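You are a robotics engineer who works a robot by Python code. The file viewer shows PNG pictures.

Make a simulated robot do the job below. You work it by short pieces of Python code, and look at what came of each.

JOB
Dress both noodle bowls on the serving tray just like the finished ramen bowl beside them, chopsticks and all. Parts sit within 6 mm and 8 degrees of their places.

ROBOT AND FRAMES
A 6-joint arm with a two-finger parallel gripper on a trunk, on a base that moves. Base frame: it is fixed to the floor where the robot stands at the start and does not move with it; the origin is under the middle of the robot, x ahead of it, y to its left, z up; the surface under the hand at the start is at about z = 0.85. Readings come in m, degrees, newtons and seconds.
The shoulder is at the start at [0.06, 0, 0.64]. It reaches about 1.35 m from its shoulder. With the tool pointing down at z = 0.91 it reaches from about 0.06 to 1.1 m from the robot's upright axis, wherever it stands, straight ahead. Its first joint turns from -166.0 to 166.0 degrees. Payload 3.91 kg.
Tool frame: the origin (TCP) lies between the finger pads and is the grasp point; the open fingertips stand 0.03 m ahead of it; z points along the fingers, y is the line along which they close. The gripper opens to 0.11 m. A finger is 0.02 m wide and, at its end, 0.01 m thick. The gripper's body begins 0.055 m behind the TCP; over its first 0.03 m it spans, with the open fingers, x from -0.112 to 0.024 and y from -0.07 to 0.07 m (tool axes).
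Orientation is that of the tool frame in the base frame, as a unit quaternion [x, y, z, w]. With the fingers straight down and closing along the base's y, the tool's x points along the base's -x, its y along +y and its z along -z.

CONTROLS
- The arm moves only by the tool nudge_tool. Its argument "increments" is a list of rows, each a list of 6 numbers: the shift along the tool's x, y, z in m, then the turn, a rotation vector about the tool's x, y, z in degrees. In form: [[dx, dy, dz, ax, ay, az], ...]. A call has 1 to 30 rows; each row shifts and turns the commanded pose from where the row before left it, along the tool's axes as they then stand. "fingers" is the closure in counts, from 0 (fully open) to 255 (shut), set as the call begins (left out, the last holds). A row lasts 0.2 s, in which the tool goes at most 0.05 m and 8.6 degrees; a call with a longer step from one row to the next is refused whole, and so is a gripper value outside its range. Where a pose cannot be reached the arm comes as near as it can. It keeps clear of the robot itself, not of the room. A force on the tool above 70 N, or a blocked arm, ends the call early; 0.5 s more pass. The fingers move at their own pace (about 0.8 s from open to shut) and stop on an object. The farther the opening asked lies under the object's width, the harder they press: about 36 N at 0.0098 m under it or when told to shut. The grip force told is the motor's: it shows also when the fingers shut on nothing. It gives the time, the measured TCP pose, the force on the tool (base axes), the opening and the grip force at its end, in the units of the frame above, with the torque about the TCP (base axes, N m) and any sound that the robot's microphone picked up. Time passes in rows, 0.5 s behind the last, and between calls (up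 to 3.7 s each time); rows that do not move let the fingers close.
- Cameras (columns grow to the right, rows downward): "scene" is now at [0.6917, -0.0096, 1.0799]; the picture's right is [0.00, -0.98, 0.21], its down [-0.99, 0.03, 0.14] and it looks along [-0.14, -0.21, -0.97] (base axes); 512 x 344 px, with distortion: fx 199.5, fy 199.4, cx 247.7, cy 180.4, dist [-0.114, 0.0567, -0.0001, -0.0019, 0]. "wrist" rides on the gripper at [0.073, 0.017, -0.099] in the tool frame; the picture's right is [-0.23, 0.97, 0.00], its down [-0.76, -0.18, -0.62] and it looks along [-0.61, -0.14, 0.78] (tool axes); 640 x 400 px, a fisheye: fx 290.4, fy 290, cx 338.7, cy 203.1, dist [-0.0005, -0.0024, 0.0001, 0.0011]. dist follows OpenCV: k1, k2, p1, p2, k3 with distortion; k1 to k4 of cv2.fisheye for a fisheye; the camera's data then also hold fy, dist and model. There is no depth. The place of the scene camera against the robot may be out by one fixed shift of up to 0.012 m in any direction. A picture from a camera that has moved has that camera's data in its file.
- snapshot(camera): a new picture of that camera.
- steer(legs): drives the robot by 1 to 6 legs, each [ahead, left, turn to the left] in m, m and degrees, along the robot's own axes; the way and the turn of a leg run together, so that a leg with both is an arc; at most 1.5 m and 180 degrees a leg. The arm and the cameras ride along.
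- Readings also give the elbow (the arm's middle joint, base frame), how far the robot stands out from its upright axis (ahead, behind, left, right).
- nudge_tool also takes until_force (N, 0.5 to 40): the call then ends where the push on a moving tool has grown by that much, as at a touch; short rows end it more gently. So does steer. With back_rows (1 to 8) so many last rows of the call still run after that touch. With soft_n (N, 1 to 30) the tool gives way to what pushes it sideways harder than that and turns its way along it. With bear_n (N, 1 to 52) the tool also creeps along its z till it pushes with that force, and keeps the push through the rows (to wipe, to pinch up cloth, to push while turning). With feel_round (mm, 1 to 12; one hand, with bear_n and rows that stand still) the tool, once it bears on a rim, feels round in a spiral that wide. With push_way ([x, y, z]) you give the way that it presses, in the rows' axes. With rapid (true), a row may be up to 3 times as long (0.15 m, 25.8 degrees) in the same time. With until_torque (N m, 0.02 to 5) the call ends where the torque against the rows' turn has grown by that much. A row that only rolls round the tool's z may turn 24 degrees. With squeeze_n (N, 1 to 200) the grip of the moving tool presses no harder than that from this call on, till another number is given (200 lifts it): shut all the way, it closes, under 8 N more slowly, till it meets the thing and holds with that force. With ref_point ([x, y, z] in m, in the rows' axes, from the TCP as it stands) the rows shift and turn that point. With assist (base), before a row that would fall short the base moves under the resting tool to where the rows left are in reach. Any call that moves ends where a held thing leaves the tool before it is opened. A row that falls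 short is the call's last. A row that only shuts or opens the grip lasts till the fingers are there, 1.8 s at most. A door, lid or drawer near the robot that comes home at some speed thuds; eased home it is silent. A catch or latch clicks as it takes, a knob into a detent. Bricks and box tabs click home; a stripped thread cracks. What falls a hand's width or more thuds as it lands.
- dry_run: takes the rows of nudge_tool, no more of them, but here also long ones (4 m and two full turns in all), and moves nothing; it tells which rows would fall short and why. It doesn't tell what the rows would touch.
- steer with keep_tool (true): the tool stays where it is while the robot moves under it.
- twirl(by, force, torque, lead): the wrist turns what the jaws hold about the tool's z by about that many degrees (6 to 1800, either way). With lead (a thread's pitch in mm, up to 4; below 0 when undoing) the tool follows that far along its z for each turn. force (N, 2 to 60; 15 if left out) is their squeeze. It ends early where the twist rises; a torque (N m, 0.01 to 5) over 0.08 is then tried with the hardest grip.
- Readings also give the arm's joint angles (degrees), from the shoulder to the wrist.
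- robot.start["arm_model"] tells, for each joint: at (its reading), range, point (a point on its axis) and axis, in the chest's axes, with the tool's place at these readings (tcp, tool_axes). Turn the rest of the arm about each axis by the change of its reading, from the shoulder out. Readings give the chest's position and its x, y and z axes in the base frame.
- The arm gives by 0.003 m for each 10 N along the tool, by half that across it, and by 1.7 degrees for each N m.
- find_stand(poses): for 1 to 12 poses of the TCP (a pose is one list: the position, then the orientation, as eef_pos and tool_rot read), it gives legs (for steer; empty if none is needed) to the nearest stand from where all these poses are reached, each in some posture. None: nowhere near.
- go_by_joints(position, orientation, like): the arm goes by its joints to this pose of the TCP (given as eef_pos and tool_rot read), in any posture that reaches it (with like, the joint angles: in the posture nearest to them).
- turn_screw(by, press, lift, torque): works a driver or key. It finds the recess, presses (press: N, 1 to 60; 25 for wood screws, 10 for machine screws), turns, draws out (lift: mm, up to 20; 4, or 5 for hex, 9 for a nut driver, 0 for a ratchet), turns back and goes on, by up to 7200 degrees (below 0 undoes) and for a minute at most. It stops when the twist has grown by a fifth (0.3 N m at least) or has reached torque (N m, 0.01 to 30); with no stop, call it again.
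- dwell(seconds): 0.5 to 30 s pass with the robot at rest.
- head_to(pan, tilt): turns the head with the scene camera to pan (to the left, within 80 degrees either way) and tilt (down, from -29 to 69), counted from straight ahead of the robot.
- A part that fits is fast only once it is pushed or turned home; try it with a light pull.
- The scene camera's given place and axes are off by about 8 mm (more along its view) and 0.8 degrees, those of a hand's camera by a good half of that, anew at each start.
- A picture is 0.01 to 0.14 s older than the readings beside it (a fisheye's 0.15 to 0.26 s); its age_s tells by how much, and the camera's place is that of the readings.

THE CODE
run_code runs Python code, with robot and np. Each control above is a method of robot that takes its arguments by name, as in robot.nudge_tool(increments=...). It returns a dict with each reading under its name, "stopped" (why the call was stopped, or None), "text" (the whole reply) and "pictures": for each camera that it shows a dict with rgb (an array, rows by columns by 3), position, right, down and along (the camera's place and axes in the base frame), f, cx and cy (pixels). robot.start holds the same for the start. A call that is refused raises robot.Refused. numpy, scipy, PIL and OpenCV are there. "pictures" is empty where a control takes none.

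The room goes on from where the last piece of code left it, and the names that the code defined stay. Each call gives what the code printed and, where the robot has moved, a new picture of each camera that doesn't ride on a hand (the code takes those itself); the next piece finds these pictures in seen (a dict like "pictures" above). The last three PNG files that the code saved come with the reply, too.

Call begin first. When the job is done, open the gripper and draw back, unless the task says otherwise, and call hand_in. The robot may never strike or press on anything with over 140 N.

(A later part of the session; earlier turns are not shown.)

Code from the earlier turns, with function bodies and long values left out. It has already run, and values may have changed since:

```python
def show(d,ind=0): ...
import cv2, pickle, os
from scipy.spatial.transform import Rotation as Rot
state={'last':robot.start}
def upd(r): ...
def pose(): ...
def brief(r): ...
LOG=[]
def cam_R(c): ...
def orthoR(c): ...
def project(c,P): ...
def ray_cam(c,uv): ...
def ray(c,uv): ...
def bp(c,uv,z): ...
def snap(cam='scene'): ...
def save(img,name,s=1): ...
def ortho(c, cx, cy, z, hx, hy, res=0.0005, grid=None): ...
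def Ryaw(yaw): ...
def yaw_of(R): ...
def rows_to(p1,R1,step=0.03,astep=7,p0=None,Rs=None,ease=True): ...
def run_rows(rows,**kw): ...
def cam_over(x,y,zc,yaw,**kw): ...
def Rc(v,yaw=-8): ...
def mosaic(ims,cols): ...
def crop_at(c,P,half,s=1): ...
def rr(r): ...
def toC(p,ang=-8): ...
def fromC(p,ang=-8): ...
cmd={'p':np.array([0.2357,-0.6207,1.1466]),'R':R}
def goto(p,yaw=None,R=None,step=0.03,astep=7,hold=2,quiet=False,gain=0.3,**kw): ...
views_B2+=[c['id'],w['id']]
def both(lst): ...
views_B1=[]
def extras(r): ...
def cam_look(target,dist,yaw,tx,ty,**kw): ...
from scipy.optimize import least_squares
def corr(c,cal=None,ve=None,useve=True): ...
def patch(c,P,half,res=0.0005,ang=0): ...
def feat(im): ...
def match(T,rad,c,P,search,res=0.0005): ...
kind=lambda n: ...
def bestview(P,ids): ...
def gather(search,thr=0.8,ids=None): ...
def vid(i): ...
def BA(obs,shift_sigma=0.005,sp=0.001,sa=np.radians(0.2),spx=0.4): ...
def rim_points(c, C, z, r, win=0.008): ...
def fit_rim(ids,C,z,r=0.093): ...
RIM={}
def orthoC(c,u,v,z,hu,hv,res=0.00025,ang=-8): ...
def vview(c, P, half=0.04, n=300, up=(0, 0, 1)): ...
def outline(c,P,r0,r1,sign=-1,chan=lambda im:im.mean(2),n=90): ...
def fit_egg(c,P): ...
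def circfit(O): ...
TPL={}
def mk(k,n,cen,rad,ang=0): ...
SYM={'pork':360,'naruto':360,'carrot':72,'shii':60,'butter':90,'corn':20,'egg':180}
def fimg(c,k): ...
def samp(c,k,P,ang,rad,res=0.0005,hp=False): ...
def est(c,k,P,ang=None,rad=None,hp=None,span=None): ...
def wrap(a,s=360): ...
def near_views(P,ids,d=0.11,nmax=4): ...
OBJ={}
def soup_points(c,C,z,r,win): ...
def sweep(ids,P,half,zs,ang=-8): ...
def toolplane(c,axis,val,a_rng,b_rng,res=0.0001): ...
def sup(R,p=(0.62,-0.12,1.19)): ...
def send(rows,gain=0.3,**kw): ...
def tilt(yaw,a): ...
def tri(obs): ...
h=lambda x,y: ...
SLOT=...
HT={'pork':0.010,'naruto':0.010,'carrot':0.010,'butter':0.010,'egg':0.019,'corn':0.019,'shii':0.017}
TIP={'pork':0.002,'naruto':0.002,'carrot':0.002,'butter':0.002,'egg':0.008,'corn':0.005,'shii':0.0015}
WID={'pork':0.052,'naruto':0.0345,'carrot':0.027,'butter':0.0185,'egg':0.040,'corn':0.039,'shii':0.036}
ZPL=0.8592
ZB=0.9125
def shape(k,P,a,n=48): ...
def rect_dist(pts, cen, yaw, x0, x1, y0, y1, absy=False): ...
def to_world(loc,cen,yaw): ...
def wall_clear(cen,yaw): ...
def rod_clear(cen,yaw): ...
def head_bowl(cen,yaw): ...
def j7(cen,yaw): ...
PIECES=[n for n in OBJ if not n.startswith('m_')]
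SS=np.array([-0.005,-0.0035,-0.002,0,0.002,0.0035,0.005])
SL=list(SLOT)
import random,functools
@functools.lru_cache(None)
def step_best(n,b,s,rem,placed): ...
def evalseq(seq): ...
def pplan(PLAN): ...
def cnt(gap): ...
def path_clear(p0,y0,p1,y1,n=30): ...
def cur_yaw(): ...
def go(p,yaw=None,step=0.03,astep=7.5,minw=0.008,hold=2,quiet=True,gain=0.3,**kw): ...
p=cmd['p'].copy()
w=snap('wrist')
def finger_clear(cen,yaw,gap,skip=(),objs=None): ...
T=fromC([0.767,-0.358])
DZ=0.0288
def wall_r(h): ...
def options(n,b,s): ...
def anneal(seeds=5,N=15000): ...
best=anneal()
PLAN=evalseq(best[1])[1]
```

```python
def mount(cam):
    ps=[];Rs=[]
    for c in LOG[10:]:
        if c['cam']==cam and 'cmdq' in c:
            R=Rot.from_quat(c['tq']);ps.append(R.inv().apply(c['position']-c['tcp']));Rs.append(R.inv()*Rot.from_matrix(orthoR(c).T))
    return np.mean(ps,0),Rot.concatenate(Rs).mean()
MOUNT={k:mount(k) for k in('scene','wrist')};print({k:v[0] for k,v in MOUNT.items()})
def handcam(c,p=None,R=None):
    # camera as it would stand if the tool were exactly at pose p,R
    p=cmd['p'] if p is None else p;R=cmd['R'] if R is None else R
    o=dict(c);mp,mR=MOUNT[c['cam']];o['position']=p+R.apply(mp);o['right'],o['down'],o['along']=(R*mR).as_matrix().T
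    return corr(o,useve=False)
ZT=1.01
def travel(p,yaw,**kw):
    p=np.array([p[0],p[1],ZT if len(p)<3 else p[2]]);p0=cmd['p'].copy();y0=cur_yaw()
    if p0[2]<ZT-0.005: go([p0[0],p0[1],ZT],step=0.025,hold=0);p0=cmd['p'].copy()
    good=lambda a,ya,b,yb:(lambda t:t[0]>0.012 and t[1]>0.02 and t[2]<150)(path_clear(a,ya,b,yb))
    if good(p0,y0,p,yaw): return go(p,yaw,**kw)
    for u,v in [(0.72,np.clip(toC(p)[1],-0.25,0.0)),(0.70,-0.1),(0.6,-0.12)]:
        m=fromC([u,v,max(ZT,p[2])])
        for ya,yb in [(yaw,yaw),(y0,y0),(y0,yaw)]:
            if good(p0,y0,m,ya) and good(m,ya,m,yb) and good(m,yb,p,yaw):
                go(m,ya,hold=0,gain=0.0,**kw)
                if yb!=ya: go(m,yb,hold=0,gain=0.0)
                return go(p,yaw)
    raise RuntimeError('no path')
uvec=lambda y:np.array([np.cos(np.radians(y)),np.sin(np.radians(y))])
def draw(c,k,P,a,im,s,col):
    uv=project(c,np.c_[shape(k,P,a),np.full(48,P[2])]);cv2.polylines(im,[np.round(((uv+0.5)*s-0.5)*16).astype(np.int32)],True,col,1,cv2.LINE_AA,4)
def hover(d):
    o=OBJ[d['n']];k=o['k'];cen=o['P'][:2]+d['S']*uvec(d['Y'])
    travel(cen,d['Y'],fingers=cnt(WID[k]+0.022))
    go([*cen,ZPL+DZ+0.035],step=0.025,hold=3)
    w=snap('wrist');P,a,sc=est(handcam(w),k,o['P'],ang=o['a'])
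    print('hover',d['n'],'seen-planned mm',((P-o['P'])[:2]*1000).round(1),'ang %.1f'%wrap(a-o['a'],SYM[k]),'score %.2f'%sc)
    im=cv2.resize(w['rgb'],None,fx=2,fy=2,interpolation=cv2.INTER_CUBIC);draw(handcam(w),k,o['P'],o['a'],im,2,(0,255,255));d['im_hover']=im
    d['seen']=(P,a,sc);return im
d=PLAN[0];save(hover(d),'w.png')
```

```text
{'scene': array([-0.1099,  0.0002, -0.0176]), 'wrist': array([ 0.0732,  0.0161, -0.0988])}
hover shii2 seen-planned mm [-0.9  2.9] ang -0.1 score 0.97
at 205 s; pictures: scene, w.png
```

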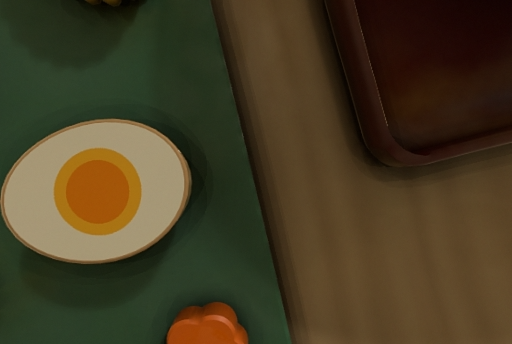

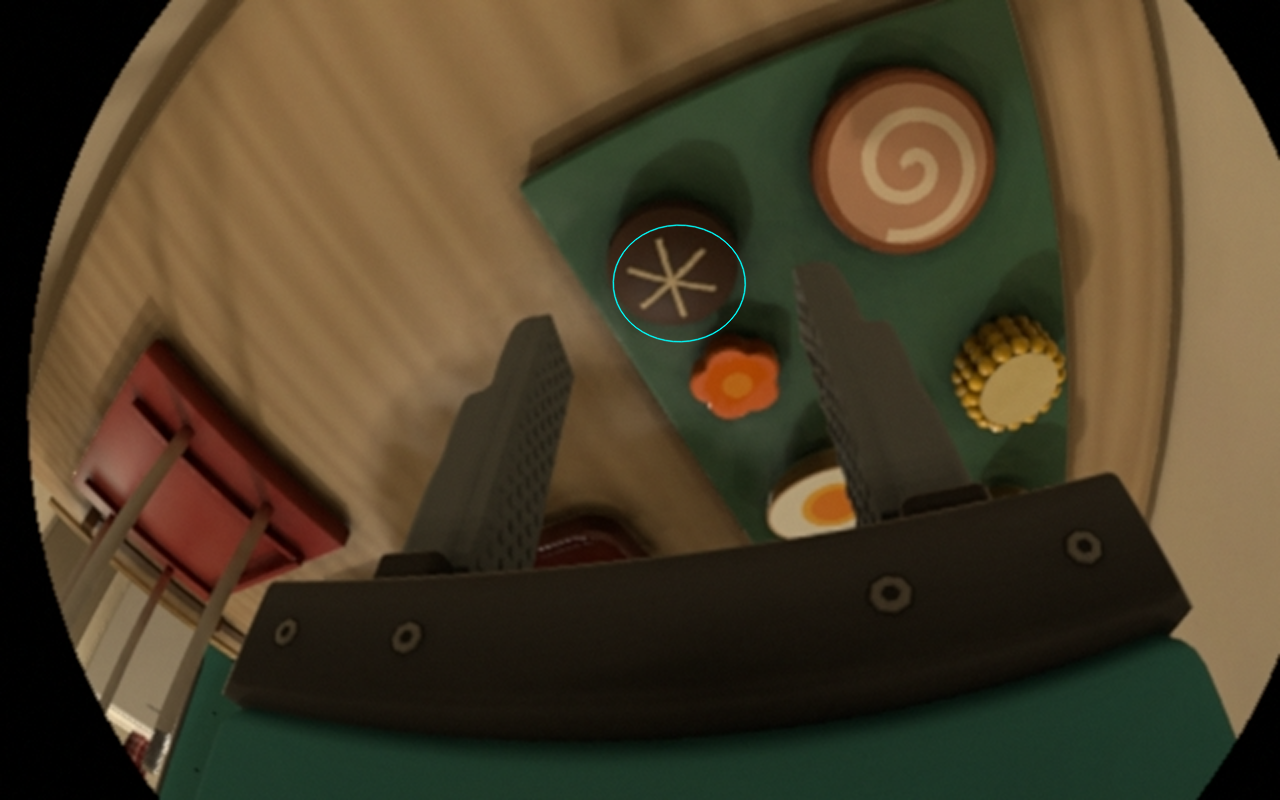

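```python
w=LOG[-1];r=state['last'];print('res',r['res']*1000,r['ares'],r['chest axes'],r['chest position'])
s=snap('scene')
for n,c in (('shii2',w),('pork1',w),('carrot1',w),('corn1',w),('egg2',s)):
    o=OBJ[n]
    for nm,cc in (('hand',handcam(c)),('given',corr(c,useve=False))):
        P,a,sc=est(cc,o['k'],o['P'],ang=o['a']);print(n,nm,((P-o['P'])[:2]*1000).round(1),round(wrap(a-o['a'],SYM[o['k']]),1),round(float(sc),2))
print((handcam(w)['position']-corr(w,useve=False)['position'])*1000,(handcam(s)['position']-corr(s,useve=False)['position'])*1000)
```

```text
res [ 0.6177 -0.2451  0.2   ] [0.0337 0.1586 0.0536] [[1.0, 0.0, -0.0043], [0.0, 1.0, -0.0004], [0.0043, 0.0004, 1.0]] [0.0618, 0.0003, 0.6388]
shii2 hand [-0.9  2.9] -0.1 0.97
shii2 given [0.9 0.7] -0.2 0.97
pork1 hand [-0.3  2.6] 1.4 0.99
pork1 given [1.3 0.3] 1.1 0.99
carrot1 hand [-1.3  3.4] 4.3 0.87
carrot1 given [0.4 1.3] 4.1 0.87
corn1 hand [-0.5  1.7] -2.4 0.73
corn1 given [ 1.  -0.5] -2.5 0.73
egg2 hand [-0.3  0.4] 0.7 0.99
egg2 given [-0.1  0.5] 0.7 0.99
[-1.7043  2.4426  0.1665] [-0.3351 -0.0713  0.1216]
at 205 s; pictures: none, as the robot has not moved
```

```python
for cam in ('scene','wrist'):
    cs=[c for c in LOG[10:] if c['cam']==cam]
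    A=np.concatenate([np.c_[Rot.from_quat(c['tq']).as_matrix(),np.eye(3)] for c in cs]);b=np.concatenate([c['position']-c['tcp'] for c in cs])
    x,*_=np.linalg.lstsq(A,b,rcond=None);res=(A@x-b).reshape(-1,3);print(cam,len(cs),(x*1000).round(2),(res.std(0)*1000).round(2),(np.sqrt(np.diag(np.linalg.inv(A.T@A)))*res.std()*1000).round(2))
    Rs=Rot.concatenate([Rot.from_quat(c['tq']).inv()*Rot.from_matrix(orthoR(c).T) for c in cs]);dv=np.degrees((Rs*Rs.mean().inv()).as_rotvec());print(dv.std(0).round(3))
for i in range(10,len(LOG)-3,2):
    s,w=LOG[i],LOG[i+1]
    if s['cam']!='scene' or w['cam']!='wrist': continue
    R=Rot.from_quat(s['tq']);Rs=Rot.from_matrix(orthoR(s).T)*MOUNT['scene'][1].inv();Rw=Rot.from_matrix(orthoR(w).T)*MOUNT['wrist'][1].inv()
    es=s['position']-Rs.apply([-0.11,0.0002,-0.0176])-s['tcp'];ew=w['position']-Rw.apply([0.073,0.017,-0.099])-s['tcp']
    print(i,s['tcp'].round(2),'yaw %4.0f'%yaw_of(R),(es*1000).round(1),(ew*1000).round(1),np.degrees((Rs*R.inv()).as_rotvec()).round(2),np.degrees((Rw*R.inv()).as_rotvec()).round(2))
```

```text
scene 39 [-109.94    0.13  -16.61   -0.     -0.01    0.99] [0.54 0.53 0.67] [0.14 0.14 0.77 0.14 0.14 0.77]
[0.07  0.07  0.073]
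wrist 41 [ 73.09  17.1  -96.72  -0.28  -1.26   2.04] [0.81 0.74 0.9 ] [0.2  0.19 1.07 0.2  0.19 1.07]
[0.084 0.079 0.099]
10 [ 0.22 -0.71  1.14] yaw   -8 [ 0.7  1.3 -0.4] [ 0.   0.3 -0.7] [ 0.06 -0.13 -0.03] [ 0.12 -0.07 -0.  ]
12 [ 0.29 -0.72  1.09] yaw   -8 [ 0.4 -0.9  0.4] [ 0.9 -1.7  0.2] [ 0.09  0.06 -0.01] [ 0.12  0.01 -0.07]
14 [ 0.23 -0.64  1.09] yaw   -8 [-0.1 -0.5 -0.1] [-0.5 -1.5 -0.1] [ 0.05 -0.06 -0.12] [ 0.   -0.12 -0.13]
16 [ 0.15 -0.7   1.09] yaw   -8 [-0.1 -0.5 -0.3] [ 0.1 -0.7  0.6] [-0.02 -0.01 -0.08] [-0.   -0.1  -0.06]
18 [ 0.21 -0.78  1.09] yaw   -8 [ 0.3 -0.5 -1.1] [-0.4 -1.7 -2.5] [ 0.1  -0.12  0.01] [ 0.14 -0.13  0.09]
20 [ 0.25 -0.79  1.09] yaw   37 [-0.8  0.   0.4] [-1.5 -0.7  0.2] [-0.   -0.03 -0.02] [-0.04 -0.01  0.01]
22 [ 0.27 -0.64  1.09] yaw  -53 [-0.2  0.4  0.8] [-0.2 -1.1  0.4] [ 0.01  0.03 -0.03] [ 0.02  0.01 -0.09]
24 [ 0.35 -0.62  1.09] yaw  -98 [-0.8  0.7 -0.4] [-1.9 -0.6 -0.4] [ 0.09 -0.12  0.07] [ 0.08 -0.07  0.12]
26 [ 0.22 -0.71  1.06] yaw   -8 [ 0.2  0.2 -0.1] [ 0.8 -1.7 -1. ] [0.03 0.02 0.04] [ 0.08 -0.01  0.03]
28 [ 0.45 -0.3   1.18] yaw   -8 [-0.5 -0.2 -0.5] [-0.8 -1.2 -0.1] [-0.03  0.16  0.01] [-0.04  0.2  -0.03]
30 [ 0.45 -0.3   1.08] yaw   -8 [-0.1 -1.1 -0.1] [-0.8 -2.5 -0.7] [-0.09  0.14  0.01] [-0.12  0.22 -0.04]
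32 [ 0.51 -0.31  1.1 ] yaw   -8 [1.3 0.3 1.3] [ 1.5 -0.9  1.8] [-0.04 -0.05 -0.05] [-0.03 -0.06 -0.11]
34 [ 0.43 -0.36  1.1 ] yaw   -8 [-0.3  0.6 -1. ] [-1.  -0.2 -0.4] [ 0.    0.02 -0.03] [-0.01  0.02 -0.03]
36 [ 0.51 -0.17  1.1 ] yaw  -53 [0.6 0.2 0.2] [ 0.3 -0.5 -0.8] [-0.04  0.03  0.06] [-0.08  0.09  0.02]
38 [ 0.48 -0.14  1.1 ] yaw   -8 [0.4 0.4 1.3] [-0.1 -0.7  2.2] [-0.1  -0.02 -0.16] [-0.04 -0.04 -0.24]
40 [ 0.49 -0.08  1.08] yaw   -8 [-0.5  0.5  0.4] [-1.9 -0.5 -0.1] [-0.02 -0.03 -0.11] [-0.    0.01 -0.14]
42 [ 0.55 -0.09  1.1 ] yaw   -8 [0.5 0.2 0.1] [-0.7 -0.8  0.4] [-0.09 -0.01 -0.09] [-0.06 -0.01 -0.16]
44 [ 0.51 -0.09  1.12] yaw   30 [-0.   0.1 -0.6] [-0.9 -1.2 -0.6] [ 0.   -0.08  0.17] [-0.02 -0.04  0.2 ]
46 [0.75 0.06 1.04] yaw   -8 [ 0.3  0.1 -0.7] [ 0.9 -0.6 -0.4] [-0.03  0.12 -0.06] [-0.01  0.08 -0.02]
48 [ 0.74 -0.04  1.04] yaw   -8 [ 0.1 -0.7 -0.2] [-0.5 -1.9 -0.2] [-0.02 -0.03  0.06] [ 0.01 -0.    0.15]
50 [ 0.73 -0.14  1.04] yaw   -8 [-0.5  0.2 -1.1] [-0.6 -2.3 -1.8] [ 0.01 -0.03  0.06] [ 0.08 -0.03 -0.02]
52 [ 0.71 -0.24  1.04] yaw   -8 [-0.6  0.3  0.5] [-1.5 -1.1 -0.2] [ 0.01 -0.01 -0.07] [-0.    0.03  0.04]
54 [ 0.7  -0.34  1.04] yaw   -8 [-1.   0.4 -0. ] [-0.9 -0.7 -0.5] [ 0.02 -0.01 -0.06] [-0.02  0.01 -0.07]
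56 [ 0.69 -0.42  1.04] yaw   -8 [ 0.6 -0.7  0. ] [ 0.6 -1.9 -0. ] [ 0.02 -0.02 -0.06] [0.   0.01 0.01]
58 [ 0.67 -0.17  1.12] yaw   -8 [ 0.5 -0.9 -0.5] [ 0.4 -2.  -1. ] [0.06 0.08 0.03] [0.04 0.1  0.06]
60 [ 0.69 -0.07  1.1 ] yaw   -8 [-0.3 -0.1  0.6] [-1.5 -2.2  0.2] [ 0.    0.05 -0.06] [-0.01 -0.02  0.04]
62 [ 0.66 -0.28  1.1 ] yaw   -8 [-0.1  0.4  0.1] [ 0.2 -0.4 -0.1] [0.06 0.03 0.04] [-0.07  0.04  0.04]
64 [ 0.57 -0.16  1.09] yaw   -8 [ 0.4 -0.4  0.4] [ 0.3 -1.2 -0.2] [ 0.07 -0.13  0.  ] [ 0.04 -0.12  0.12]
66 [ 0.66 -0.17  1.14] yaw   -8 [-0.5  0.1 -1.5] [-1.1 -0.5 -0.5] [-0.04 -0.01 -0.09] [ 0.02 -0.05 -0.07]
68 [ 0.72 -0.1   1.1 ] yaw  -55 [-0.9  0.2  0.4] [-1.  -0.7  0.4] [ 0.12 -0.11  0.02] [ 0.16 -0.12 -0.04]
70 [ 0.8  -0.08  1.1 ] yaw  -98 [ 0.6  0.2 -0.5] [ 0.2 -1.1 -1.2] [0.   0.01 0.1 ] [0.06 0.03 0.12]
72 [ 0.85 -0.12  1.1 ] yaw -140 [-0.1  0.1  0.3] [ 0.3 -0.6  1.1] [ 0.11 -0.02  0.04] [ 0.1  -0.01  0.01]
74 [ 0.71 -0.11  1.18] yaw  -50 [0.3 0.4 0.2] [ 0.  -0.1 -1.1] [-0.02  0.04 -0.03] [-0.01 -0.03 -0.02]
76 [ 0.69 -0.25  1.1 ] yaw   35 [ 0.7  0.2 -0.7] [ 0.2 -1.1 -1.4] [-0.12 -0.04 -0.02] [-0.08 -0.11 -0.03]
78 [ 0.77 -0.3   1.1 ] yaw   82 [-0.5 -0.7  0.8] [-1.1 -1.2  0.1] [0.12 0.18 0.15] [0.18 0.23 0.07]
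80 [ 0.82 -0.28  1.1 ] yaw  125 [0.  0.1 0.8] [-0.8 -0.8  0.4] [0.1  0.13 0.08] [0.1 0.1 0.1]
82 [ 0.25 -0.03  1.15] yaw   -8 [-0.8 -1.6  0.3] [-1.6 -3.4 -0.5] [0.06 0.01 0.05] [0.01 0.01 0.16]
84 [0.27 0.1  1.15] yaw   -8 [-0.6  0.3  0.9] [-0.4 -1.1  1.8] [0.03 0.02 0.04] [ 0.03  0.05 -0.1 ]
at 205 s; pictures: none, as the robot has not moved
```

```python
MOUNT['wrist']=(np.array([0.0731,0.0171,-0.0988]),MOUNT['wrist'][1])
def inhand(d,w=None):
    o=OBJ[d['n']];k=o['k'];w=w or snap('wrist');c=handcam(w);y=cur_yaw()
    P0=np.r_[cmd['p'][:2]-d['S']*uvec(y),cmd['p'][2]+d['dz_top']]
    P,a,sc=est(c,k,P0,ang=o['a']+y-d['Y'],rad=HRAD[k],span=2)
    loc=cmd['R'].inv().apply(P-cmd['p'])
    im=cv2.resize(w['rgb'],None,fx=2,fy=2,interpolation=cv2.INTER_CUBIC);draw(c,k,P,a,im,2,(0,255,255))
    return loc,a-y,sc,im
HRAD={'pork':0.019,'naruto':0.012,'carrot':0.0125,'butter':0.0115,'egg':0.026,'corn':0.016,'shii':0.0135}
def pick(d,sq=10):
    o=OBJ[d['n']];k=o['k'];P,a,sc=d['seen']
    assert sc>0.7 and np.linalg.norm((P-o['P'])[:2])<0.005,('hover look doubtful',sc)
    cen=P[:2]+d['S']*uvec(d['Y']);z=ZPL+DZ+TIP[k]
    gap=WID[k]+(0.012 if d['pc']>0.008 else 0.008)
    go([*cen,z+0.022],hold=1,fingers=cnt(gap),gain=0)
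    r=go([*cen,z+0.004],step=0.006,hold=2,gain=0.15);f0=r['mean force']
    assert abs(f0[2])<3,('force',f0)
    r=go([*cen,z],step=0.002,hold=3,gain=0);f1=r['mean force']
    assert abs(f1[2])<3,('force',f1)
    r=send([[0]*6]*7,gain=0,fingers=255,squeeze_n=sq);extras(r)
    print('grip',d['n'],'gap',r['finger_gap'],'gf',r['grasp_force'],'z',r['eef_pos'][2],'(%.4f)'%z,'F',f0,f1,r['mean force'])
    d['gap']=r['finger_gap'];d['zpick']=z;d['dz_top']=o['P'][2]-z-(0.03-DZ)
    assert abs(r['finger_gap']-WID[k])<0.005,'gap'
    go([*cen,z+0.012],step=0.004,hold=0,gain=0)
    r=go([*cen,ZT],step=0.025,hold=3)
    loc,da,sc,im=inhand(d);d['loc']=loc;d['da']=da;d['im_hand']=im;d['hsc']=sc
    print('in hand: loc mm',(loc*1000).round(1),'expected x %.1f'%(d['S']*1000),'turned %.1f'%wrap(da-(o['a']-d['Y']),SYM[k]),'score %.2f'%sc,'gap',r['finger_gap'],'F',r['mean force'])
    return im
o=OBJ[d['n']];d['seen']=est(handcam(w),'shii',o['P'],ang=o['a']);print((d['seen'][0]-o['P'])*1000)
save(pick(d),'w.png')
```

```text
[ 8.8813 -0.2271  0.    ]
Traceback (most recent call last):
  File "code38", line 31, in <module>
    save(pick(d),'w.png')
         ~~~~^^^
  File "code38", line 13, in pick
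    assert sc>0.7 and np.linalg.norm((P-o['P'])[:2])<0.005,('hover look doubtful',sc)
           ^^^^^^^^^^^^^^^^^^^^^^^^^^^^^^^^^^^^^^^^^^^^^^^
AssertionError: ('hover look doubtful', np.float64(0.34600651264190674))
at 205 s; pictures: none, as the robot has not moved
```

```python
d=PLAN[0];o=OBJ[d['n']];w=snap('wrist');d['seen']=est(handcam(w),'shii',o['P'],ang=o['a']);print((d['seen'][0]-o['P'])*1000,d['seen'][2])
save(pick(d),'w.png')
```

```text
[0.0181 2.3645 0.    ] 0.9717963933944702
grip shii2 gap 0.0368 gf 9.5 z 0.8895 (0.8895) F [-0.28, -0.23, 0.16] [-0.28, -0.12, -0.25] [0.01, -0.02, 0.65]
in hand: loc mm [-1.1 -0.1 14.9] expected x 0.0 turned 0.5 score 0.91 gap 0.0368 F [-0.25, -0.03, -0.05]
at 214 s; pictures: scene, w.png
```

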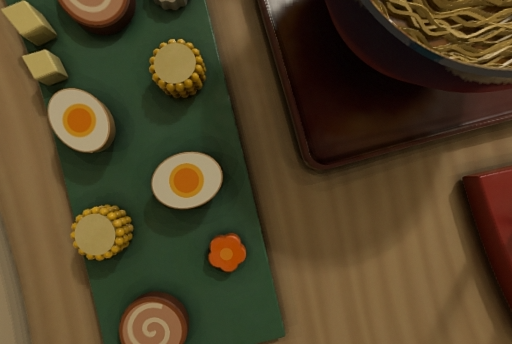

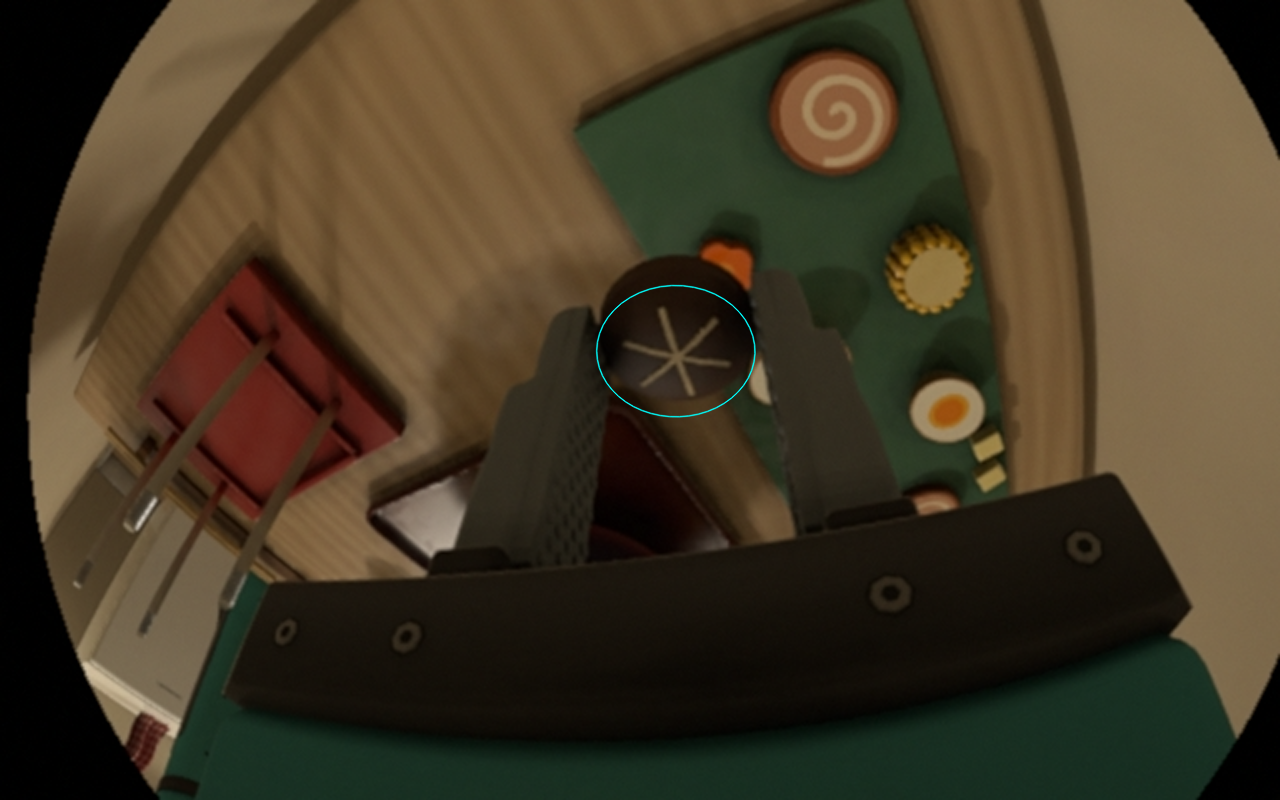

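```python
def inhand(d,w=None):
    o=OBJ[d['n']];k=o['k'];w=w or snap('wrist');c=handcam(w);y=cur_yaw()
    P0=np.r_[cmd['p'][:2]-d['S']*uvec(y),cmd['p'][2]+o['P'][2]-d['zpick']]
    P,a,sc=est(c,k,P0,ang=o['a']+y-d['Y'],rad=HRAD[k],span=2)
    loc=cmd['R'].inv().apply(P-cmd['p'])
    im=cv2.resize(w['rgb'],None,fx=2,fy=2,interpolation=cv2.INTER_CUBIC);draw(c,k,P,a,im,2,(0,255,255))
    return loc,a-y,sc,im
d['loc'],d['da'],d['hsc'],_=inhand(d,LOG[-1]);print(d['loc']*1000)
BREF={1:views_B1[2],2:views_B2[2]}
def rim_off(c,b):
    x=RIM[b][:2].copy()
    for win in (0.006,0.003):
        p=rim_points(c,x,RIM[b][2],RIM[b][3],win)
        s=least_squares(lambda x:(np.linalg.norm(bp(c,p,RIM[b][2])[:,:2]-x,axis=1)-RIM[b][3])*1000,x,loss='cauchy',f_scale=0.5,x_scale=0.001);x=s.x
    return x-RIM[b][:2],len(p),np.median(np.abs(s.fun))
def noodle_off(c,b,thr=0.6):
    cr=corr(LOG[BREF[b]]);out=[]
    for dx in np.arange(-0.07,0.071,0.014):
        for dy in np.arange(-0.07,0.071,0.014):
            if np.hypot(dx,dy)>0.074: continue
            P=np.array([RIM[b][0]+dx,RIM[b][1]+dy,0.912]);T,_=patch(cr,P,0.011)
            Q,s=match(T,0.011,c,P,0.005)
            if Q is not None and s>thr: out.append(np.r_[(Q-P)[:2],s,dx,dy])
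    return np.array(out).reshape(-1,5)
def place_target(d):
    o=OBJ[d['n']];sl=SLOT[d['s']];k=o['k']
    y=d['Y2']-wrap(d['da']+d['Y2']-sl['a'],SYM[k])*(1 if d['hsc']>0.7 and k!='corn' else 0)
    assert abs(y-d['Y2'])<10
    loc=d['loc'].copy() if d['hsc']>0.6 else np.array([d['S'],0,0])
    if k!='carrot': loc[1]=0
    tgt=RIM[d['b']][:2]+sl['d']
    return tgt-Ryaw(y).apply([loc[0],loc[1],0])[:2],y
DZB=0.0532
def over(d):
    cen,y=place_target(d);z=d['zpick']+DZB+(0.0187 if d['s']=='BU' else 0);d['zplace']=z
    travel(cen,y)
    go([*cen,ZB+DZ+0.036],step=0.02,hold=3)
    w=snap('wrist');c=handcam(w)
    ro=rim_off(c,d['b']);no=noodle_off(c,d['b'])
    loc,da,sc,im=inhand(d,w)
    nm=np.median(no[:,:2],0) if len(no) else np.array([np.nan]*2)
    print('over',d['s'],'rim off',(ro[0]*1000).round(1),ro[1],round(ro[2],2),'noodle off',(nm*1000).round(1),len(no),(no[:,:2].std(0)*1000).round(1),'inhand',(loc*1000).round(1),'%.1f'%wrap(da-d['da']),'%.2f'%sc)
    d['off']=nm if len(no)>=5 else ro[0];d['im_over']=im
    return im
save(over(d),'w.png')
```

```text
[-0.2759  0.0405 13.7005]
over SH rim off [0.1 0.3] 35 0.34 noodle off [0.4 1.2] 42 [0.3 0.2] inhand [-0.3  0.1 13.7] -0.1 0.89
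at 218 s; pictures: scene, w.png
```

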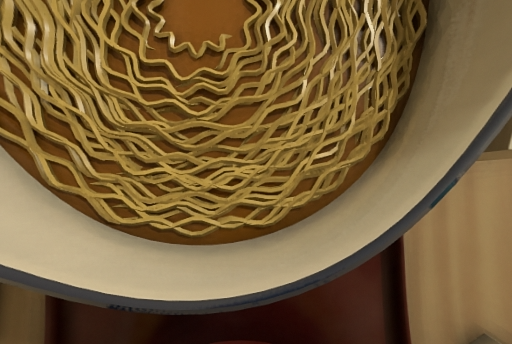

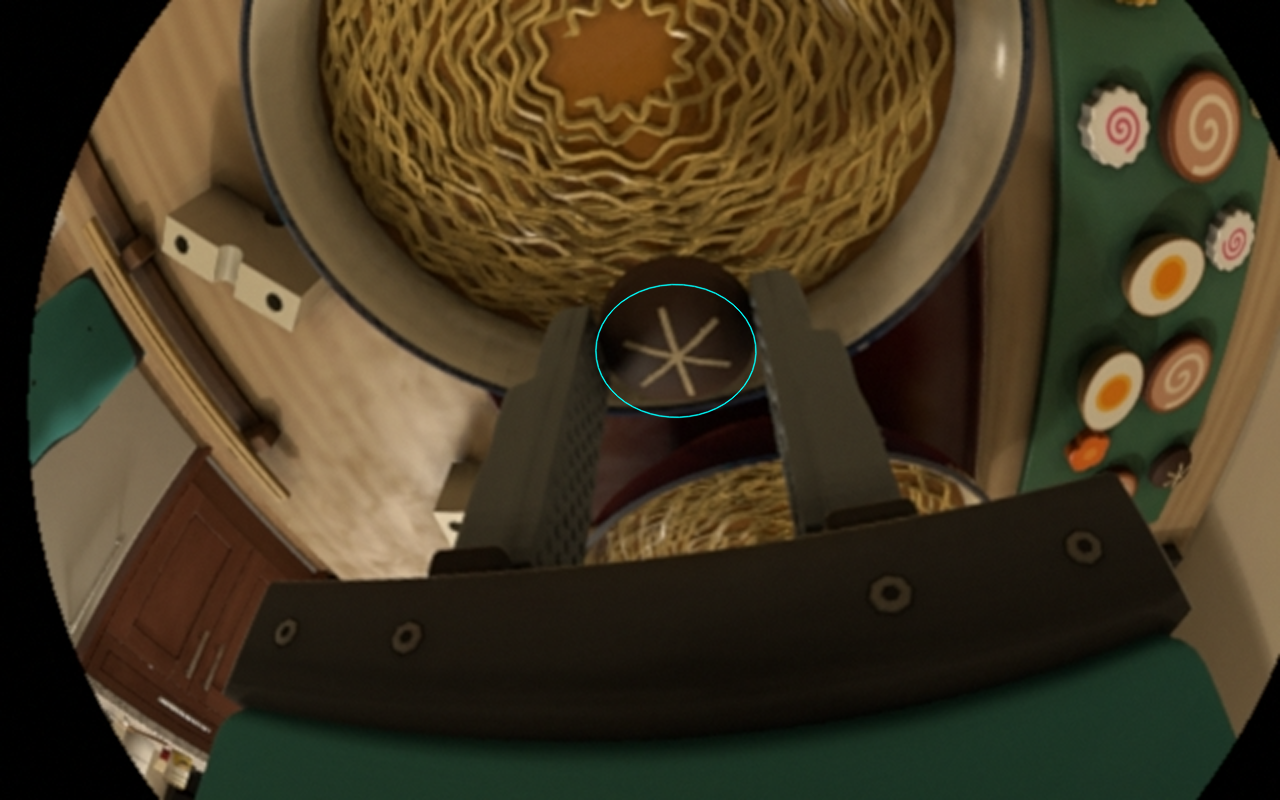

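```python
PLACED={1:{},2:{}}
def check_piece(c,b,s,ang=None):
    sl=SLOT[s];k=sl['k'];z=0.9225+{'egg':0.009,'corn':0.0087,'shii':0.0067,'butter':0.0188}.get(k,0)
    P0=np.r_[RIM[b][:2]+sl['d'],z];P,a,sc=est(c,k,P0,ang=sl['a'],rad=HRAD[k])
    return (P-P0)[:2],wrap(a-sl['a'],SYM[k]),sc
def setdown(d):
    o=OBJ[d['n']];k=o['k'];cen,y=place_target(d);assert np.linalg.norm(d['off'])<0.005
    cen=cen+d['off'];z=d['zplace']
    r=go([*cen,z+0.022],y,hold=3,gain=0);F0=np.array(r['mean force'])
    if k in('egg','corn') or d['bc']<0.01:
        r=go([*cen,z+0.009],y,step=0.005,hold=3,gain=0)
        assert abs(r['mean force'][2])<2,('force',r['mean force'])
    r=go([*cen,z+0.003],y,step=0.004,hold=3,gain=0);log=[(3,r['mean force'][2])]
    assert abs(r['mean force'][2])<2,('force',r['mean force'])
    for dz in (0.001,0,-0.001,-0.002,-0.003):
        r=go([*cen,z+dz],y,hold=4,gain=0);log.append((dz*1000,r['mean force'][2]))
        if r['mean force'][2]>0.8: break
    print('down',log,'z',r['eef_pos'][2],'(%.4f)'%z,'F',r['mean force'])
    g=max(d['gap'],WID[k]-0.001)+0.0035
    r=send([[0]*6]*4,gain=0,fingers=cnt(g));extras(r);print('open gap',r['finger_gap'],'gf',r['grasp_force'],'F',r['mean force'])
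    assert r['grasp_force']<2
    p=cmd['p'].copy()
    go([p[0],p[1],p[2]+0.012],step=0.004,hold=0,gain=0)
    r=go([p[0],p[1],p[2]+0.05],step=0.015,hold=3,fingers=cnt(g+0.0))
    w=snap('wrist');c=handcam(w);no=noodle_off(c,d['b']);off=np.median(no[:,:2],0) if len(no)>=4 else d['off']
    e,ea,sc=check_piece(c,d['b'],d['s']);PLACED[d['b']][d['s']]=d['n']
    print('PLACED',d['n'],d['b'],d['s'],'err mm',((e-off)*1000).round(1),'ang %.1f'%ea,'score %.2f'%sc,'off',(off*1000).round(1),len(no))
    im=cv2.resize(w['rgb'],None,fx=2,fy=2,interpolation=cv2.INTER_CUBIC);d['im_done']=im
    return im
save(setdown(d),'w.png')
```

```text
down [(3, -0.49), (1.0, -0.41), (0, -0.39), (-1.0, 2.4)] z 0.9425 (0.9427) F [-0.2, -1.41, 2.4]
open gap 0.0395 gf 0.0 F [-0.14, -0.22, 0.41]
PLACED shii2 1 SH err mm [0.  0.9] ang -0.4 score 0.98 off [1.6 0.9] 36
at 228 s; pictures: scene, w.png
```

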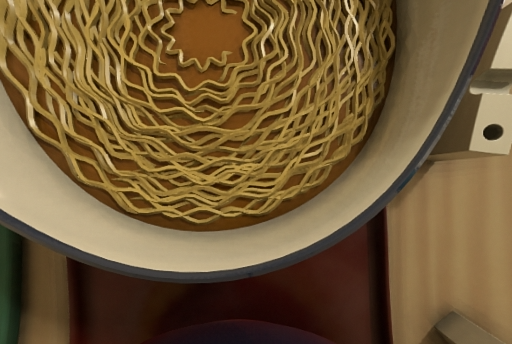

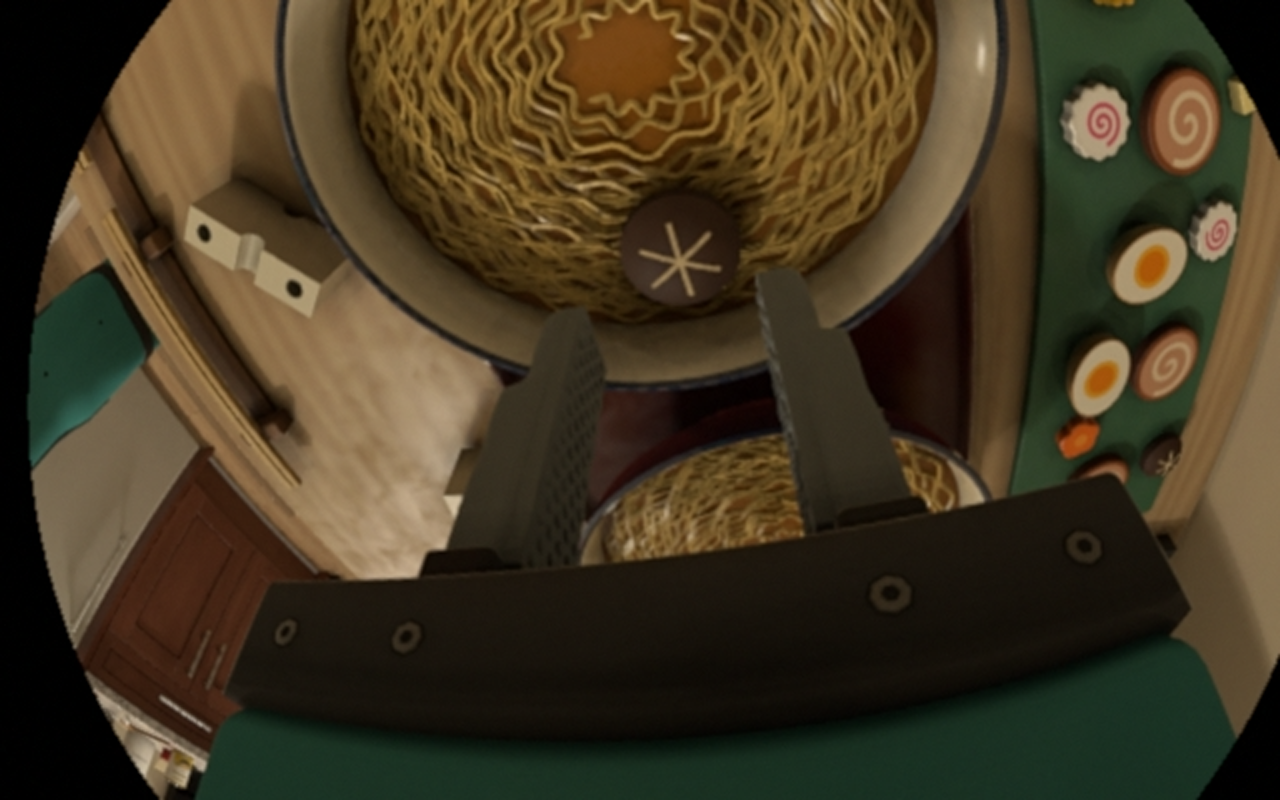

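```python
def cr(im): return im[60:560,380:980]
d=PLAN[1];a=hover(d);b=pick(d);save(mosaic([cr(a),cr(b)],2),'w.png')
```

```text
hover naruto2 seen-planned mm [0.  1.2] ang -0.5 score 0.99
grip naruto2 gap 0.0327 gf 9.3 z 0.8902 (0.8900) F [0.24, -0.11, -0.05] [-0.01, 0.14, -0.06] [-0.08, 0.13, 0.83]
in hand: loc mm [ 0.2  0.4 20.8] expected x 0.0 turned -6.7 score 0.78 gap 0.0327 F [0.1, 0.17, 0.28]
at 243 s; pictures: scene, w.png
```

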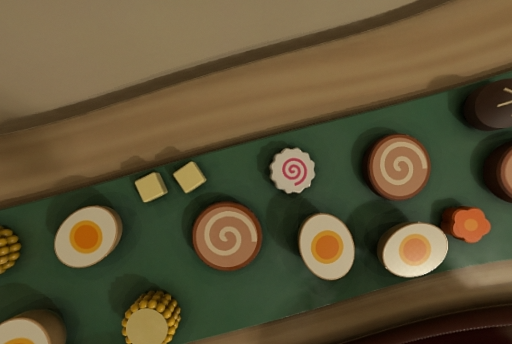

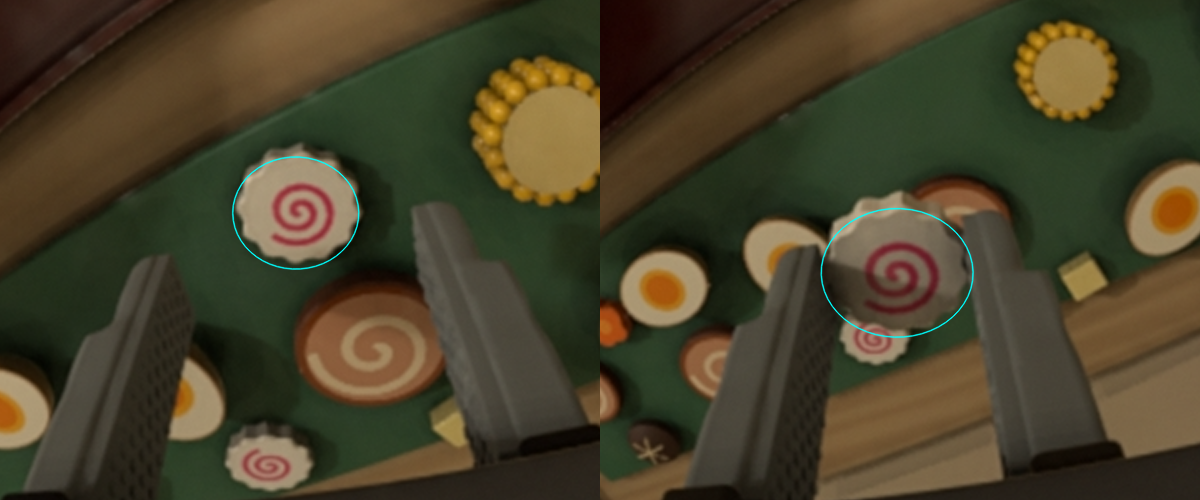

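```python
def fimg(c,k):
    key='g_'+k
    src=LOG[c['id']]
    if key not in src:
        f=c['rgb'].astype(np.float32)+6
        if k=='pork': g=np.log(f[...,1]/f[...,0])
        elif k=='naruto': g=np.log(f[...,1]/f[...,0])
        elif k=='carrot': g=np.log(f[...,0]/f[...,1])
        elif k=='shii': g=np.log(f[...,1])
        elif k=='egg': g=f[...,2]
        elif k=='corn': g=np.log(f[...,2]/f[...,0])
        else: g=f[...,0]
        src[key]=g
    return src[key]
loc,da,sc,im=inhand(d,LOG[-1]);print(loc*1000,wrap(da-(OBJ[d['n']]['a']-d['Y'])),sc)
d['loc'],d['da'],d['hsc']=loc,da,sc
for n in ('m_pork1','m_pork2','m_naruto1'):
    for i in (12,14,18,26,20,22):
        P,a,sc=est(corr(LOG[i]),OBJ[n]['k'],OBJ[n]['P'],ang=OBJ[n]['a'],rad=0.016 if 'pork' in n else None);print(n,i,((P-OBJ[n]['P'])[:2]*1000).round(1),round(a,1),round(float(sc),2))
```

```text
[ 0.2215  0.4102 20.8358] 0.9607301347491557 0.9714870452880859
m_pork1 12 [-0.2  0.3] -84.8 0.96
m_pork1 14 [-0.2 -0. ] -83.3 0.92
m_pork1 18 [-0.7  0. ] -82.7 0.96
m_pork1 26 [ 0.1 -0.4] -86.1 0.95
m_pork1 20 [-0.3  0.1] -85.7 0.96
m_pork1 22 [-0.3  0.1] -84.3 0.95
m_pork2 12 [-0.1  0.3] -82.7 0.84
m_pork2 14 [-0.3 -0.2] -83.7 0.91
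m_pork2 18 [-0.8 -0.4] -82.1 0.95
m_pork2 26 [0.1 0.1] -85.2 0.91
m_pork2 20 [-0.2  0.3] -85.3 0.94
m_pork2 22 [-0.4 -0. ] -83.0 0.94
m_naruto1 12 [-0.   0.2] -151.3 0.99
m_naruto1 14 [ 0.2 -0.4] -150.9 1.0
m_naruto1 18 [-0.1 -0.3] -150.0 1.0
m_naruto1 26 [-0.  -0.2] -152.1 0.99
m_naruto1 20 [-0.1  0.1] -151.6 1.0
m_naruto1 22 [ 0.  -0.1] -151.0 1.0
at 243 s; pictures: none, as the robot has not moved
```

```python
SLOT['P1']['a']=SLOT['P2']['a']=-84.5;SLOT['NA']['a']=-151.3
a=over(d);b=setdown(d);save(mosaic([cr(a),cr(b)],2),'w.png')
```

```text
over NA rim off [-0.8  1.1] 60 0.22 noodle off [-0.8  0.9] 43 [0.2 0.2] inhand [ 0.2  0.4 20.8] -0.4 0.98
down [(3, 0.01), (1.0, -0.09), (0, 1.37)] z 0.9439 (0.9432) F [-0.15, -0.45, 1.37]
open gap 0.0369 gf 0.1 F [-0.24, -0.07, 0.28]
PLACED naruto2 1 NA err mm [-0.2  0.4] ang -1.2 score 0.99 off [-0.8  0.9] 47
at 257 s; pictures: scene, w.png
```

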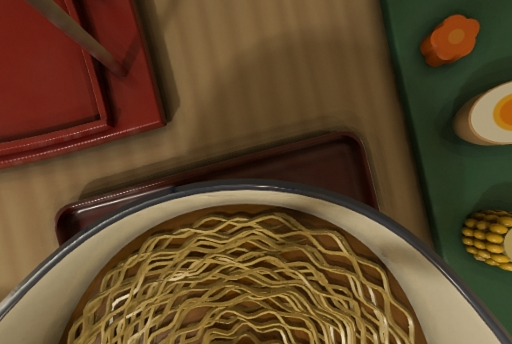

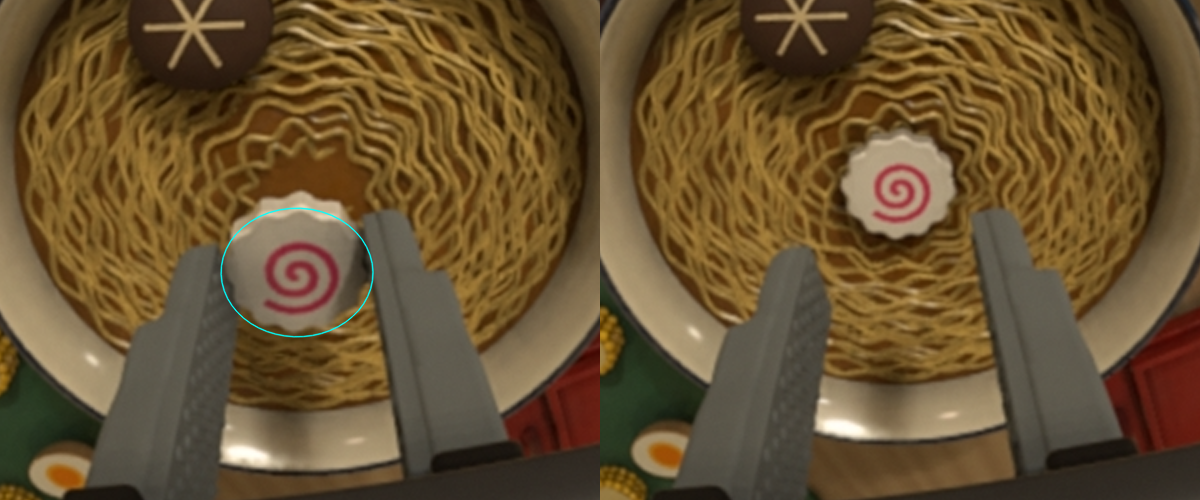

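```python
d=PLAN[2];a=hover(d);b=pick(d);save(mosaic([cr(a),cr(b)],2),'w.png')
```

```text
hover egg3 seen-planned mm [-0.6  2.2] ang -0.3 score 0.99
grip egg3 gap 0.0387 gf 9.3 z 0.8979 (0.8980) F [-0.18, -0.02, 0.35] [0.11, 0.31, 0.12] [-0.14, 0.03, 1.01]
in hand: loc mm [-0.4  0.7 19.7] expected x 0.0 turned 3.3 score 0.86 gap 0.0387 F [-0.48, -0.1, -0.36]
at 272 s; pictures: scene, w.png
```

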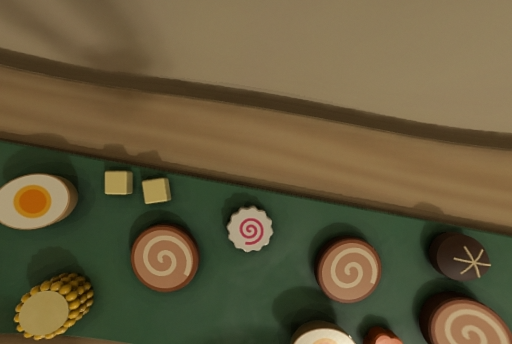

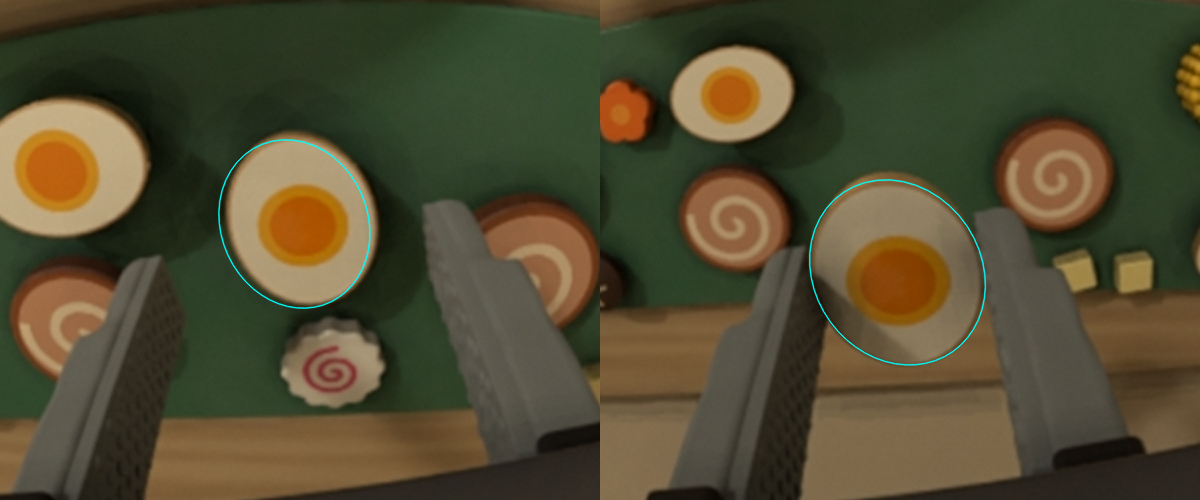

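```python
_fimg=fimg
def fimg(c,k):
    if k=='yolk':
        f=c['rgb'].astype(np.float32)+6;src=LOG[c['id']]
        if 'g_yolk' not in src: src['g_yolk']=(f[...,2]/f[...,0])
        return src['g_yolk']
    return _fimg(c,k)
TPL['yolk']=dict(TPL['egg'],rad=0.0155);SYM['yolk']=180
_inhand=inhand
def inhand(d,w=None):
    o=OBJ[d['n']];k=o['k']
    if k!='egg': return _inhand(d,w)
    w=w or snap('wrist');c=handcam(w);y=cur_yaw()
    P0=np.r_[cmd['p'][:2]-d['S']*uvec(y),cmd['p'][2]+o['P'][2]-d['zpick']]
    P,_,sc=est(c,'yolk',P0,ang=o['a']+y-d['Y'],span=2);da=d['seen'][1]-d['Y']
    im=cv2.resize(w['rgb'],None,fx=2,fy=2,interpolation=cv2.INTER_CUBIC);draw(c,k,P,da+y,im,2,(0,255,255))
    return cmd['R'].inv().apply(P-cmd['p']),da,sc,im
d['loc'],d['da'],d['hsc'],im=inhand(d,LOG[-1]);print(d['loc']*1000,d['da'],d['hsc'])
a=over(d);b=setdown(d);save(mosaic([cr(a),cr(b)],2),'w.png')
```

```text
[-0.7282  0.476  19.7445] -0.30421206308625204 0.9923948645591736
over E1 rim off [0.8 1.1] 40 0.04 noodle off [0.2 0.9] 27 [0.1 0.1] inhand [-0.8  0.5 19.7] 0.0 0.99
down [(3, -0.26), (1.0, -0.18), (0, 0.69), (-1.0, 2.89)] z 0.9518 (0.9512) F [0.3, 0.8, 2.89]
open gap 0.0428 gf 0.0 F [-0.13, 0.27, 0.72]
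PLACED egg3 1 E1 err mm [ 0.5 -0.5] ang 0.9 score 0.99 off [-0.5  2. ] 25
at 287 s; pictures: scene, w.png
```

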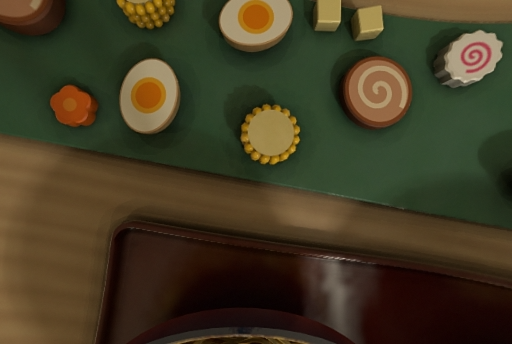

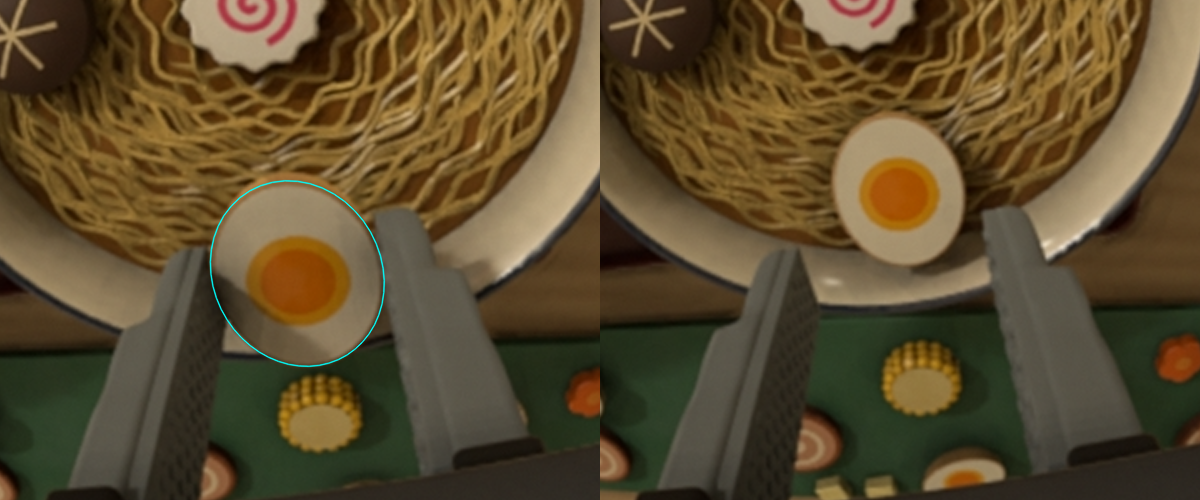

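```python
def cr2(im): return cv2.resize(im[40:560,380:980],None,fx=0.65,fy=0.65,interpolation=cv2.INTER_AREA)
def do(i):
    d=PLAN[i];print('---',i,d['n'],d['b'],d['s']);ims=[]
    try:
        ims.append(hover(d));ims.append(pick(d))
        assert d['hsc']>0.7 and abs(d['loc'][0]-d['S'])<0.003,'in-hand doubtful'
        ims.append(over(d));ims.append(setdown(d))
    finally:
        if ims: save(mosaic([cr2(x) for x in ims],4),f'p{i}.png')
do(3)
```

```text
--- 3 naruto1 2 NA
hover naruto1 seen-planned mm [-1.2  1. ] ang 0.4 score 0.99
grip naruto1 gap 0.0332 gf 9.3 z 0.8912 (0.8900) F [0.01, -0.08, -0.1] [-0.41, 0.03, 0.13] [-0.28, 0.01, 1.03]
in hand: loc mm [-0.2  1.  20.7] expected x 0.0 turned -1.1 score 0.97 gap 0.0332 F [0.1, 0.26, 0.37]
over NA rim off [1.  1.8] 58 0.01 noodle off [0.9 1.9] 52 [0.2 0.2] inhand [-0.2  1.  20.7] -0.6 0.94
down [(3, -0.03), (1.0, -0.39), (0, -0.15), (-1.0, 2.91)] z 0.9435 (0.9432) F [-0.62, 0.55, 2.91]
open gap 0.0371 gf 0.0 F [-0.32, 0.23, 0.79]
PLACED naruto1 2 NA err mm [0.8 0.7] ang 2.4 score 0.99 off [0.7 1.9] 57
at 320 s; pictures: scene, p3.png
```

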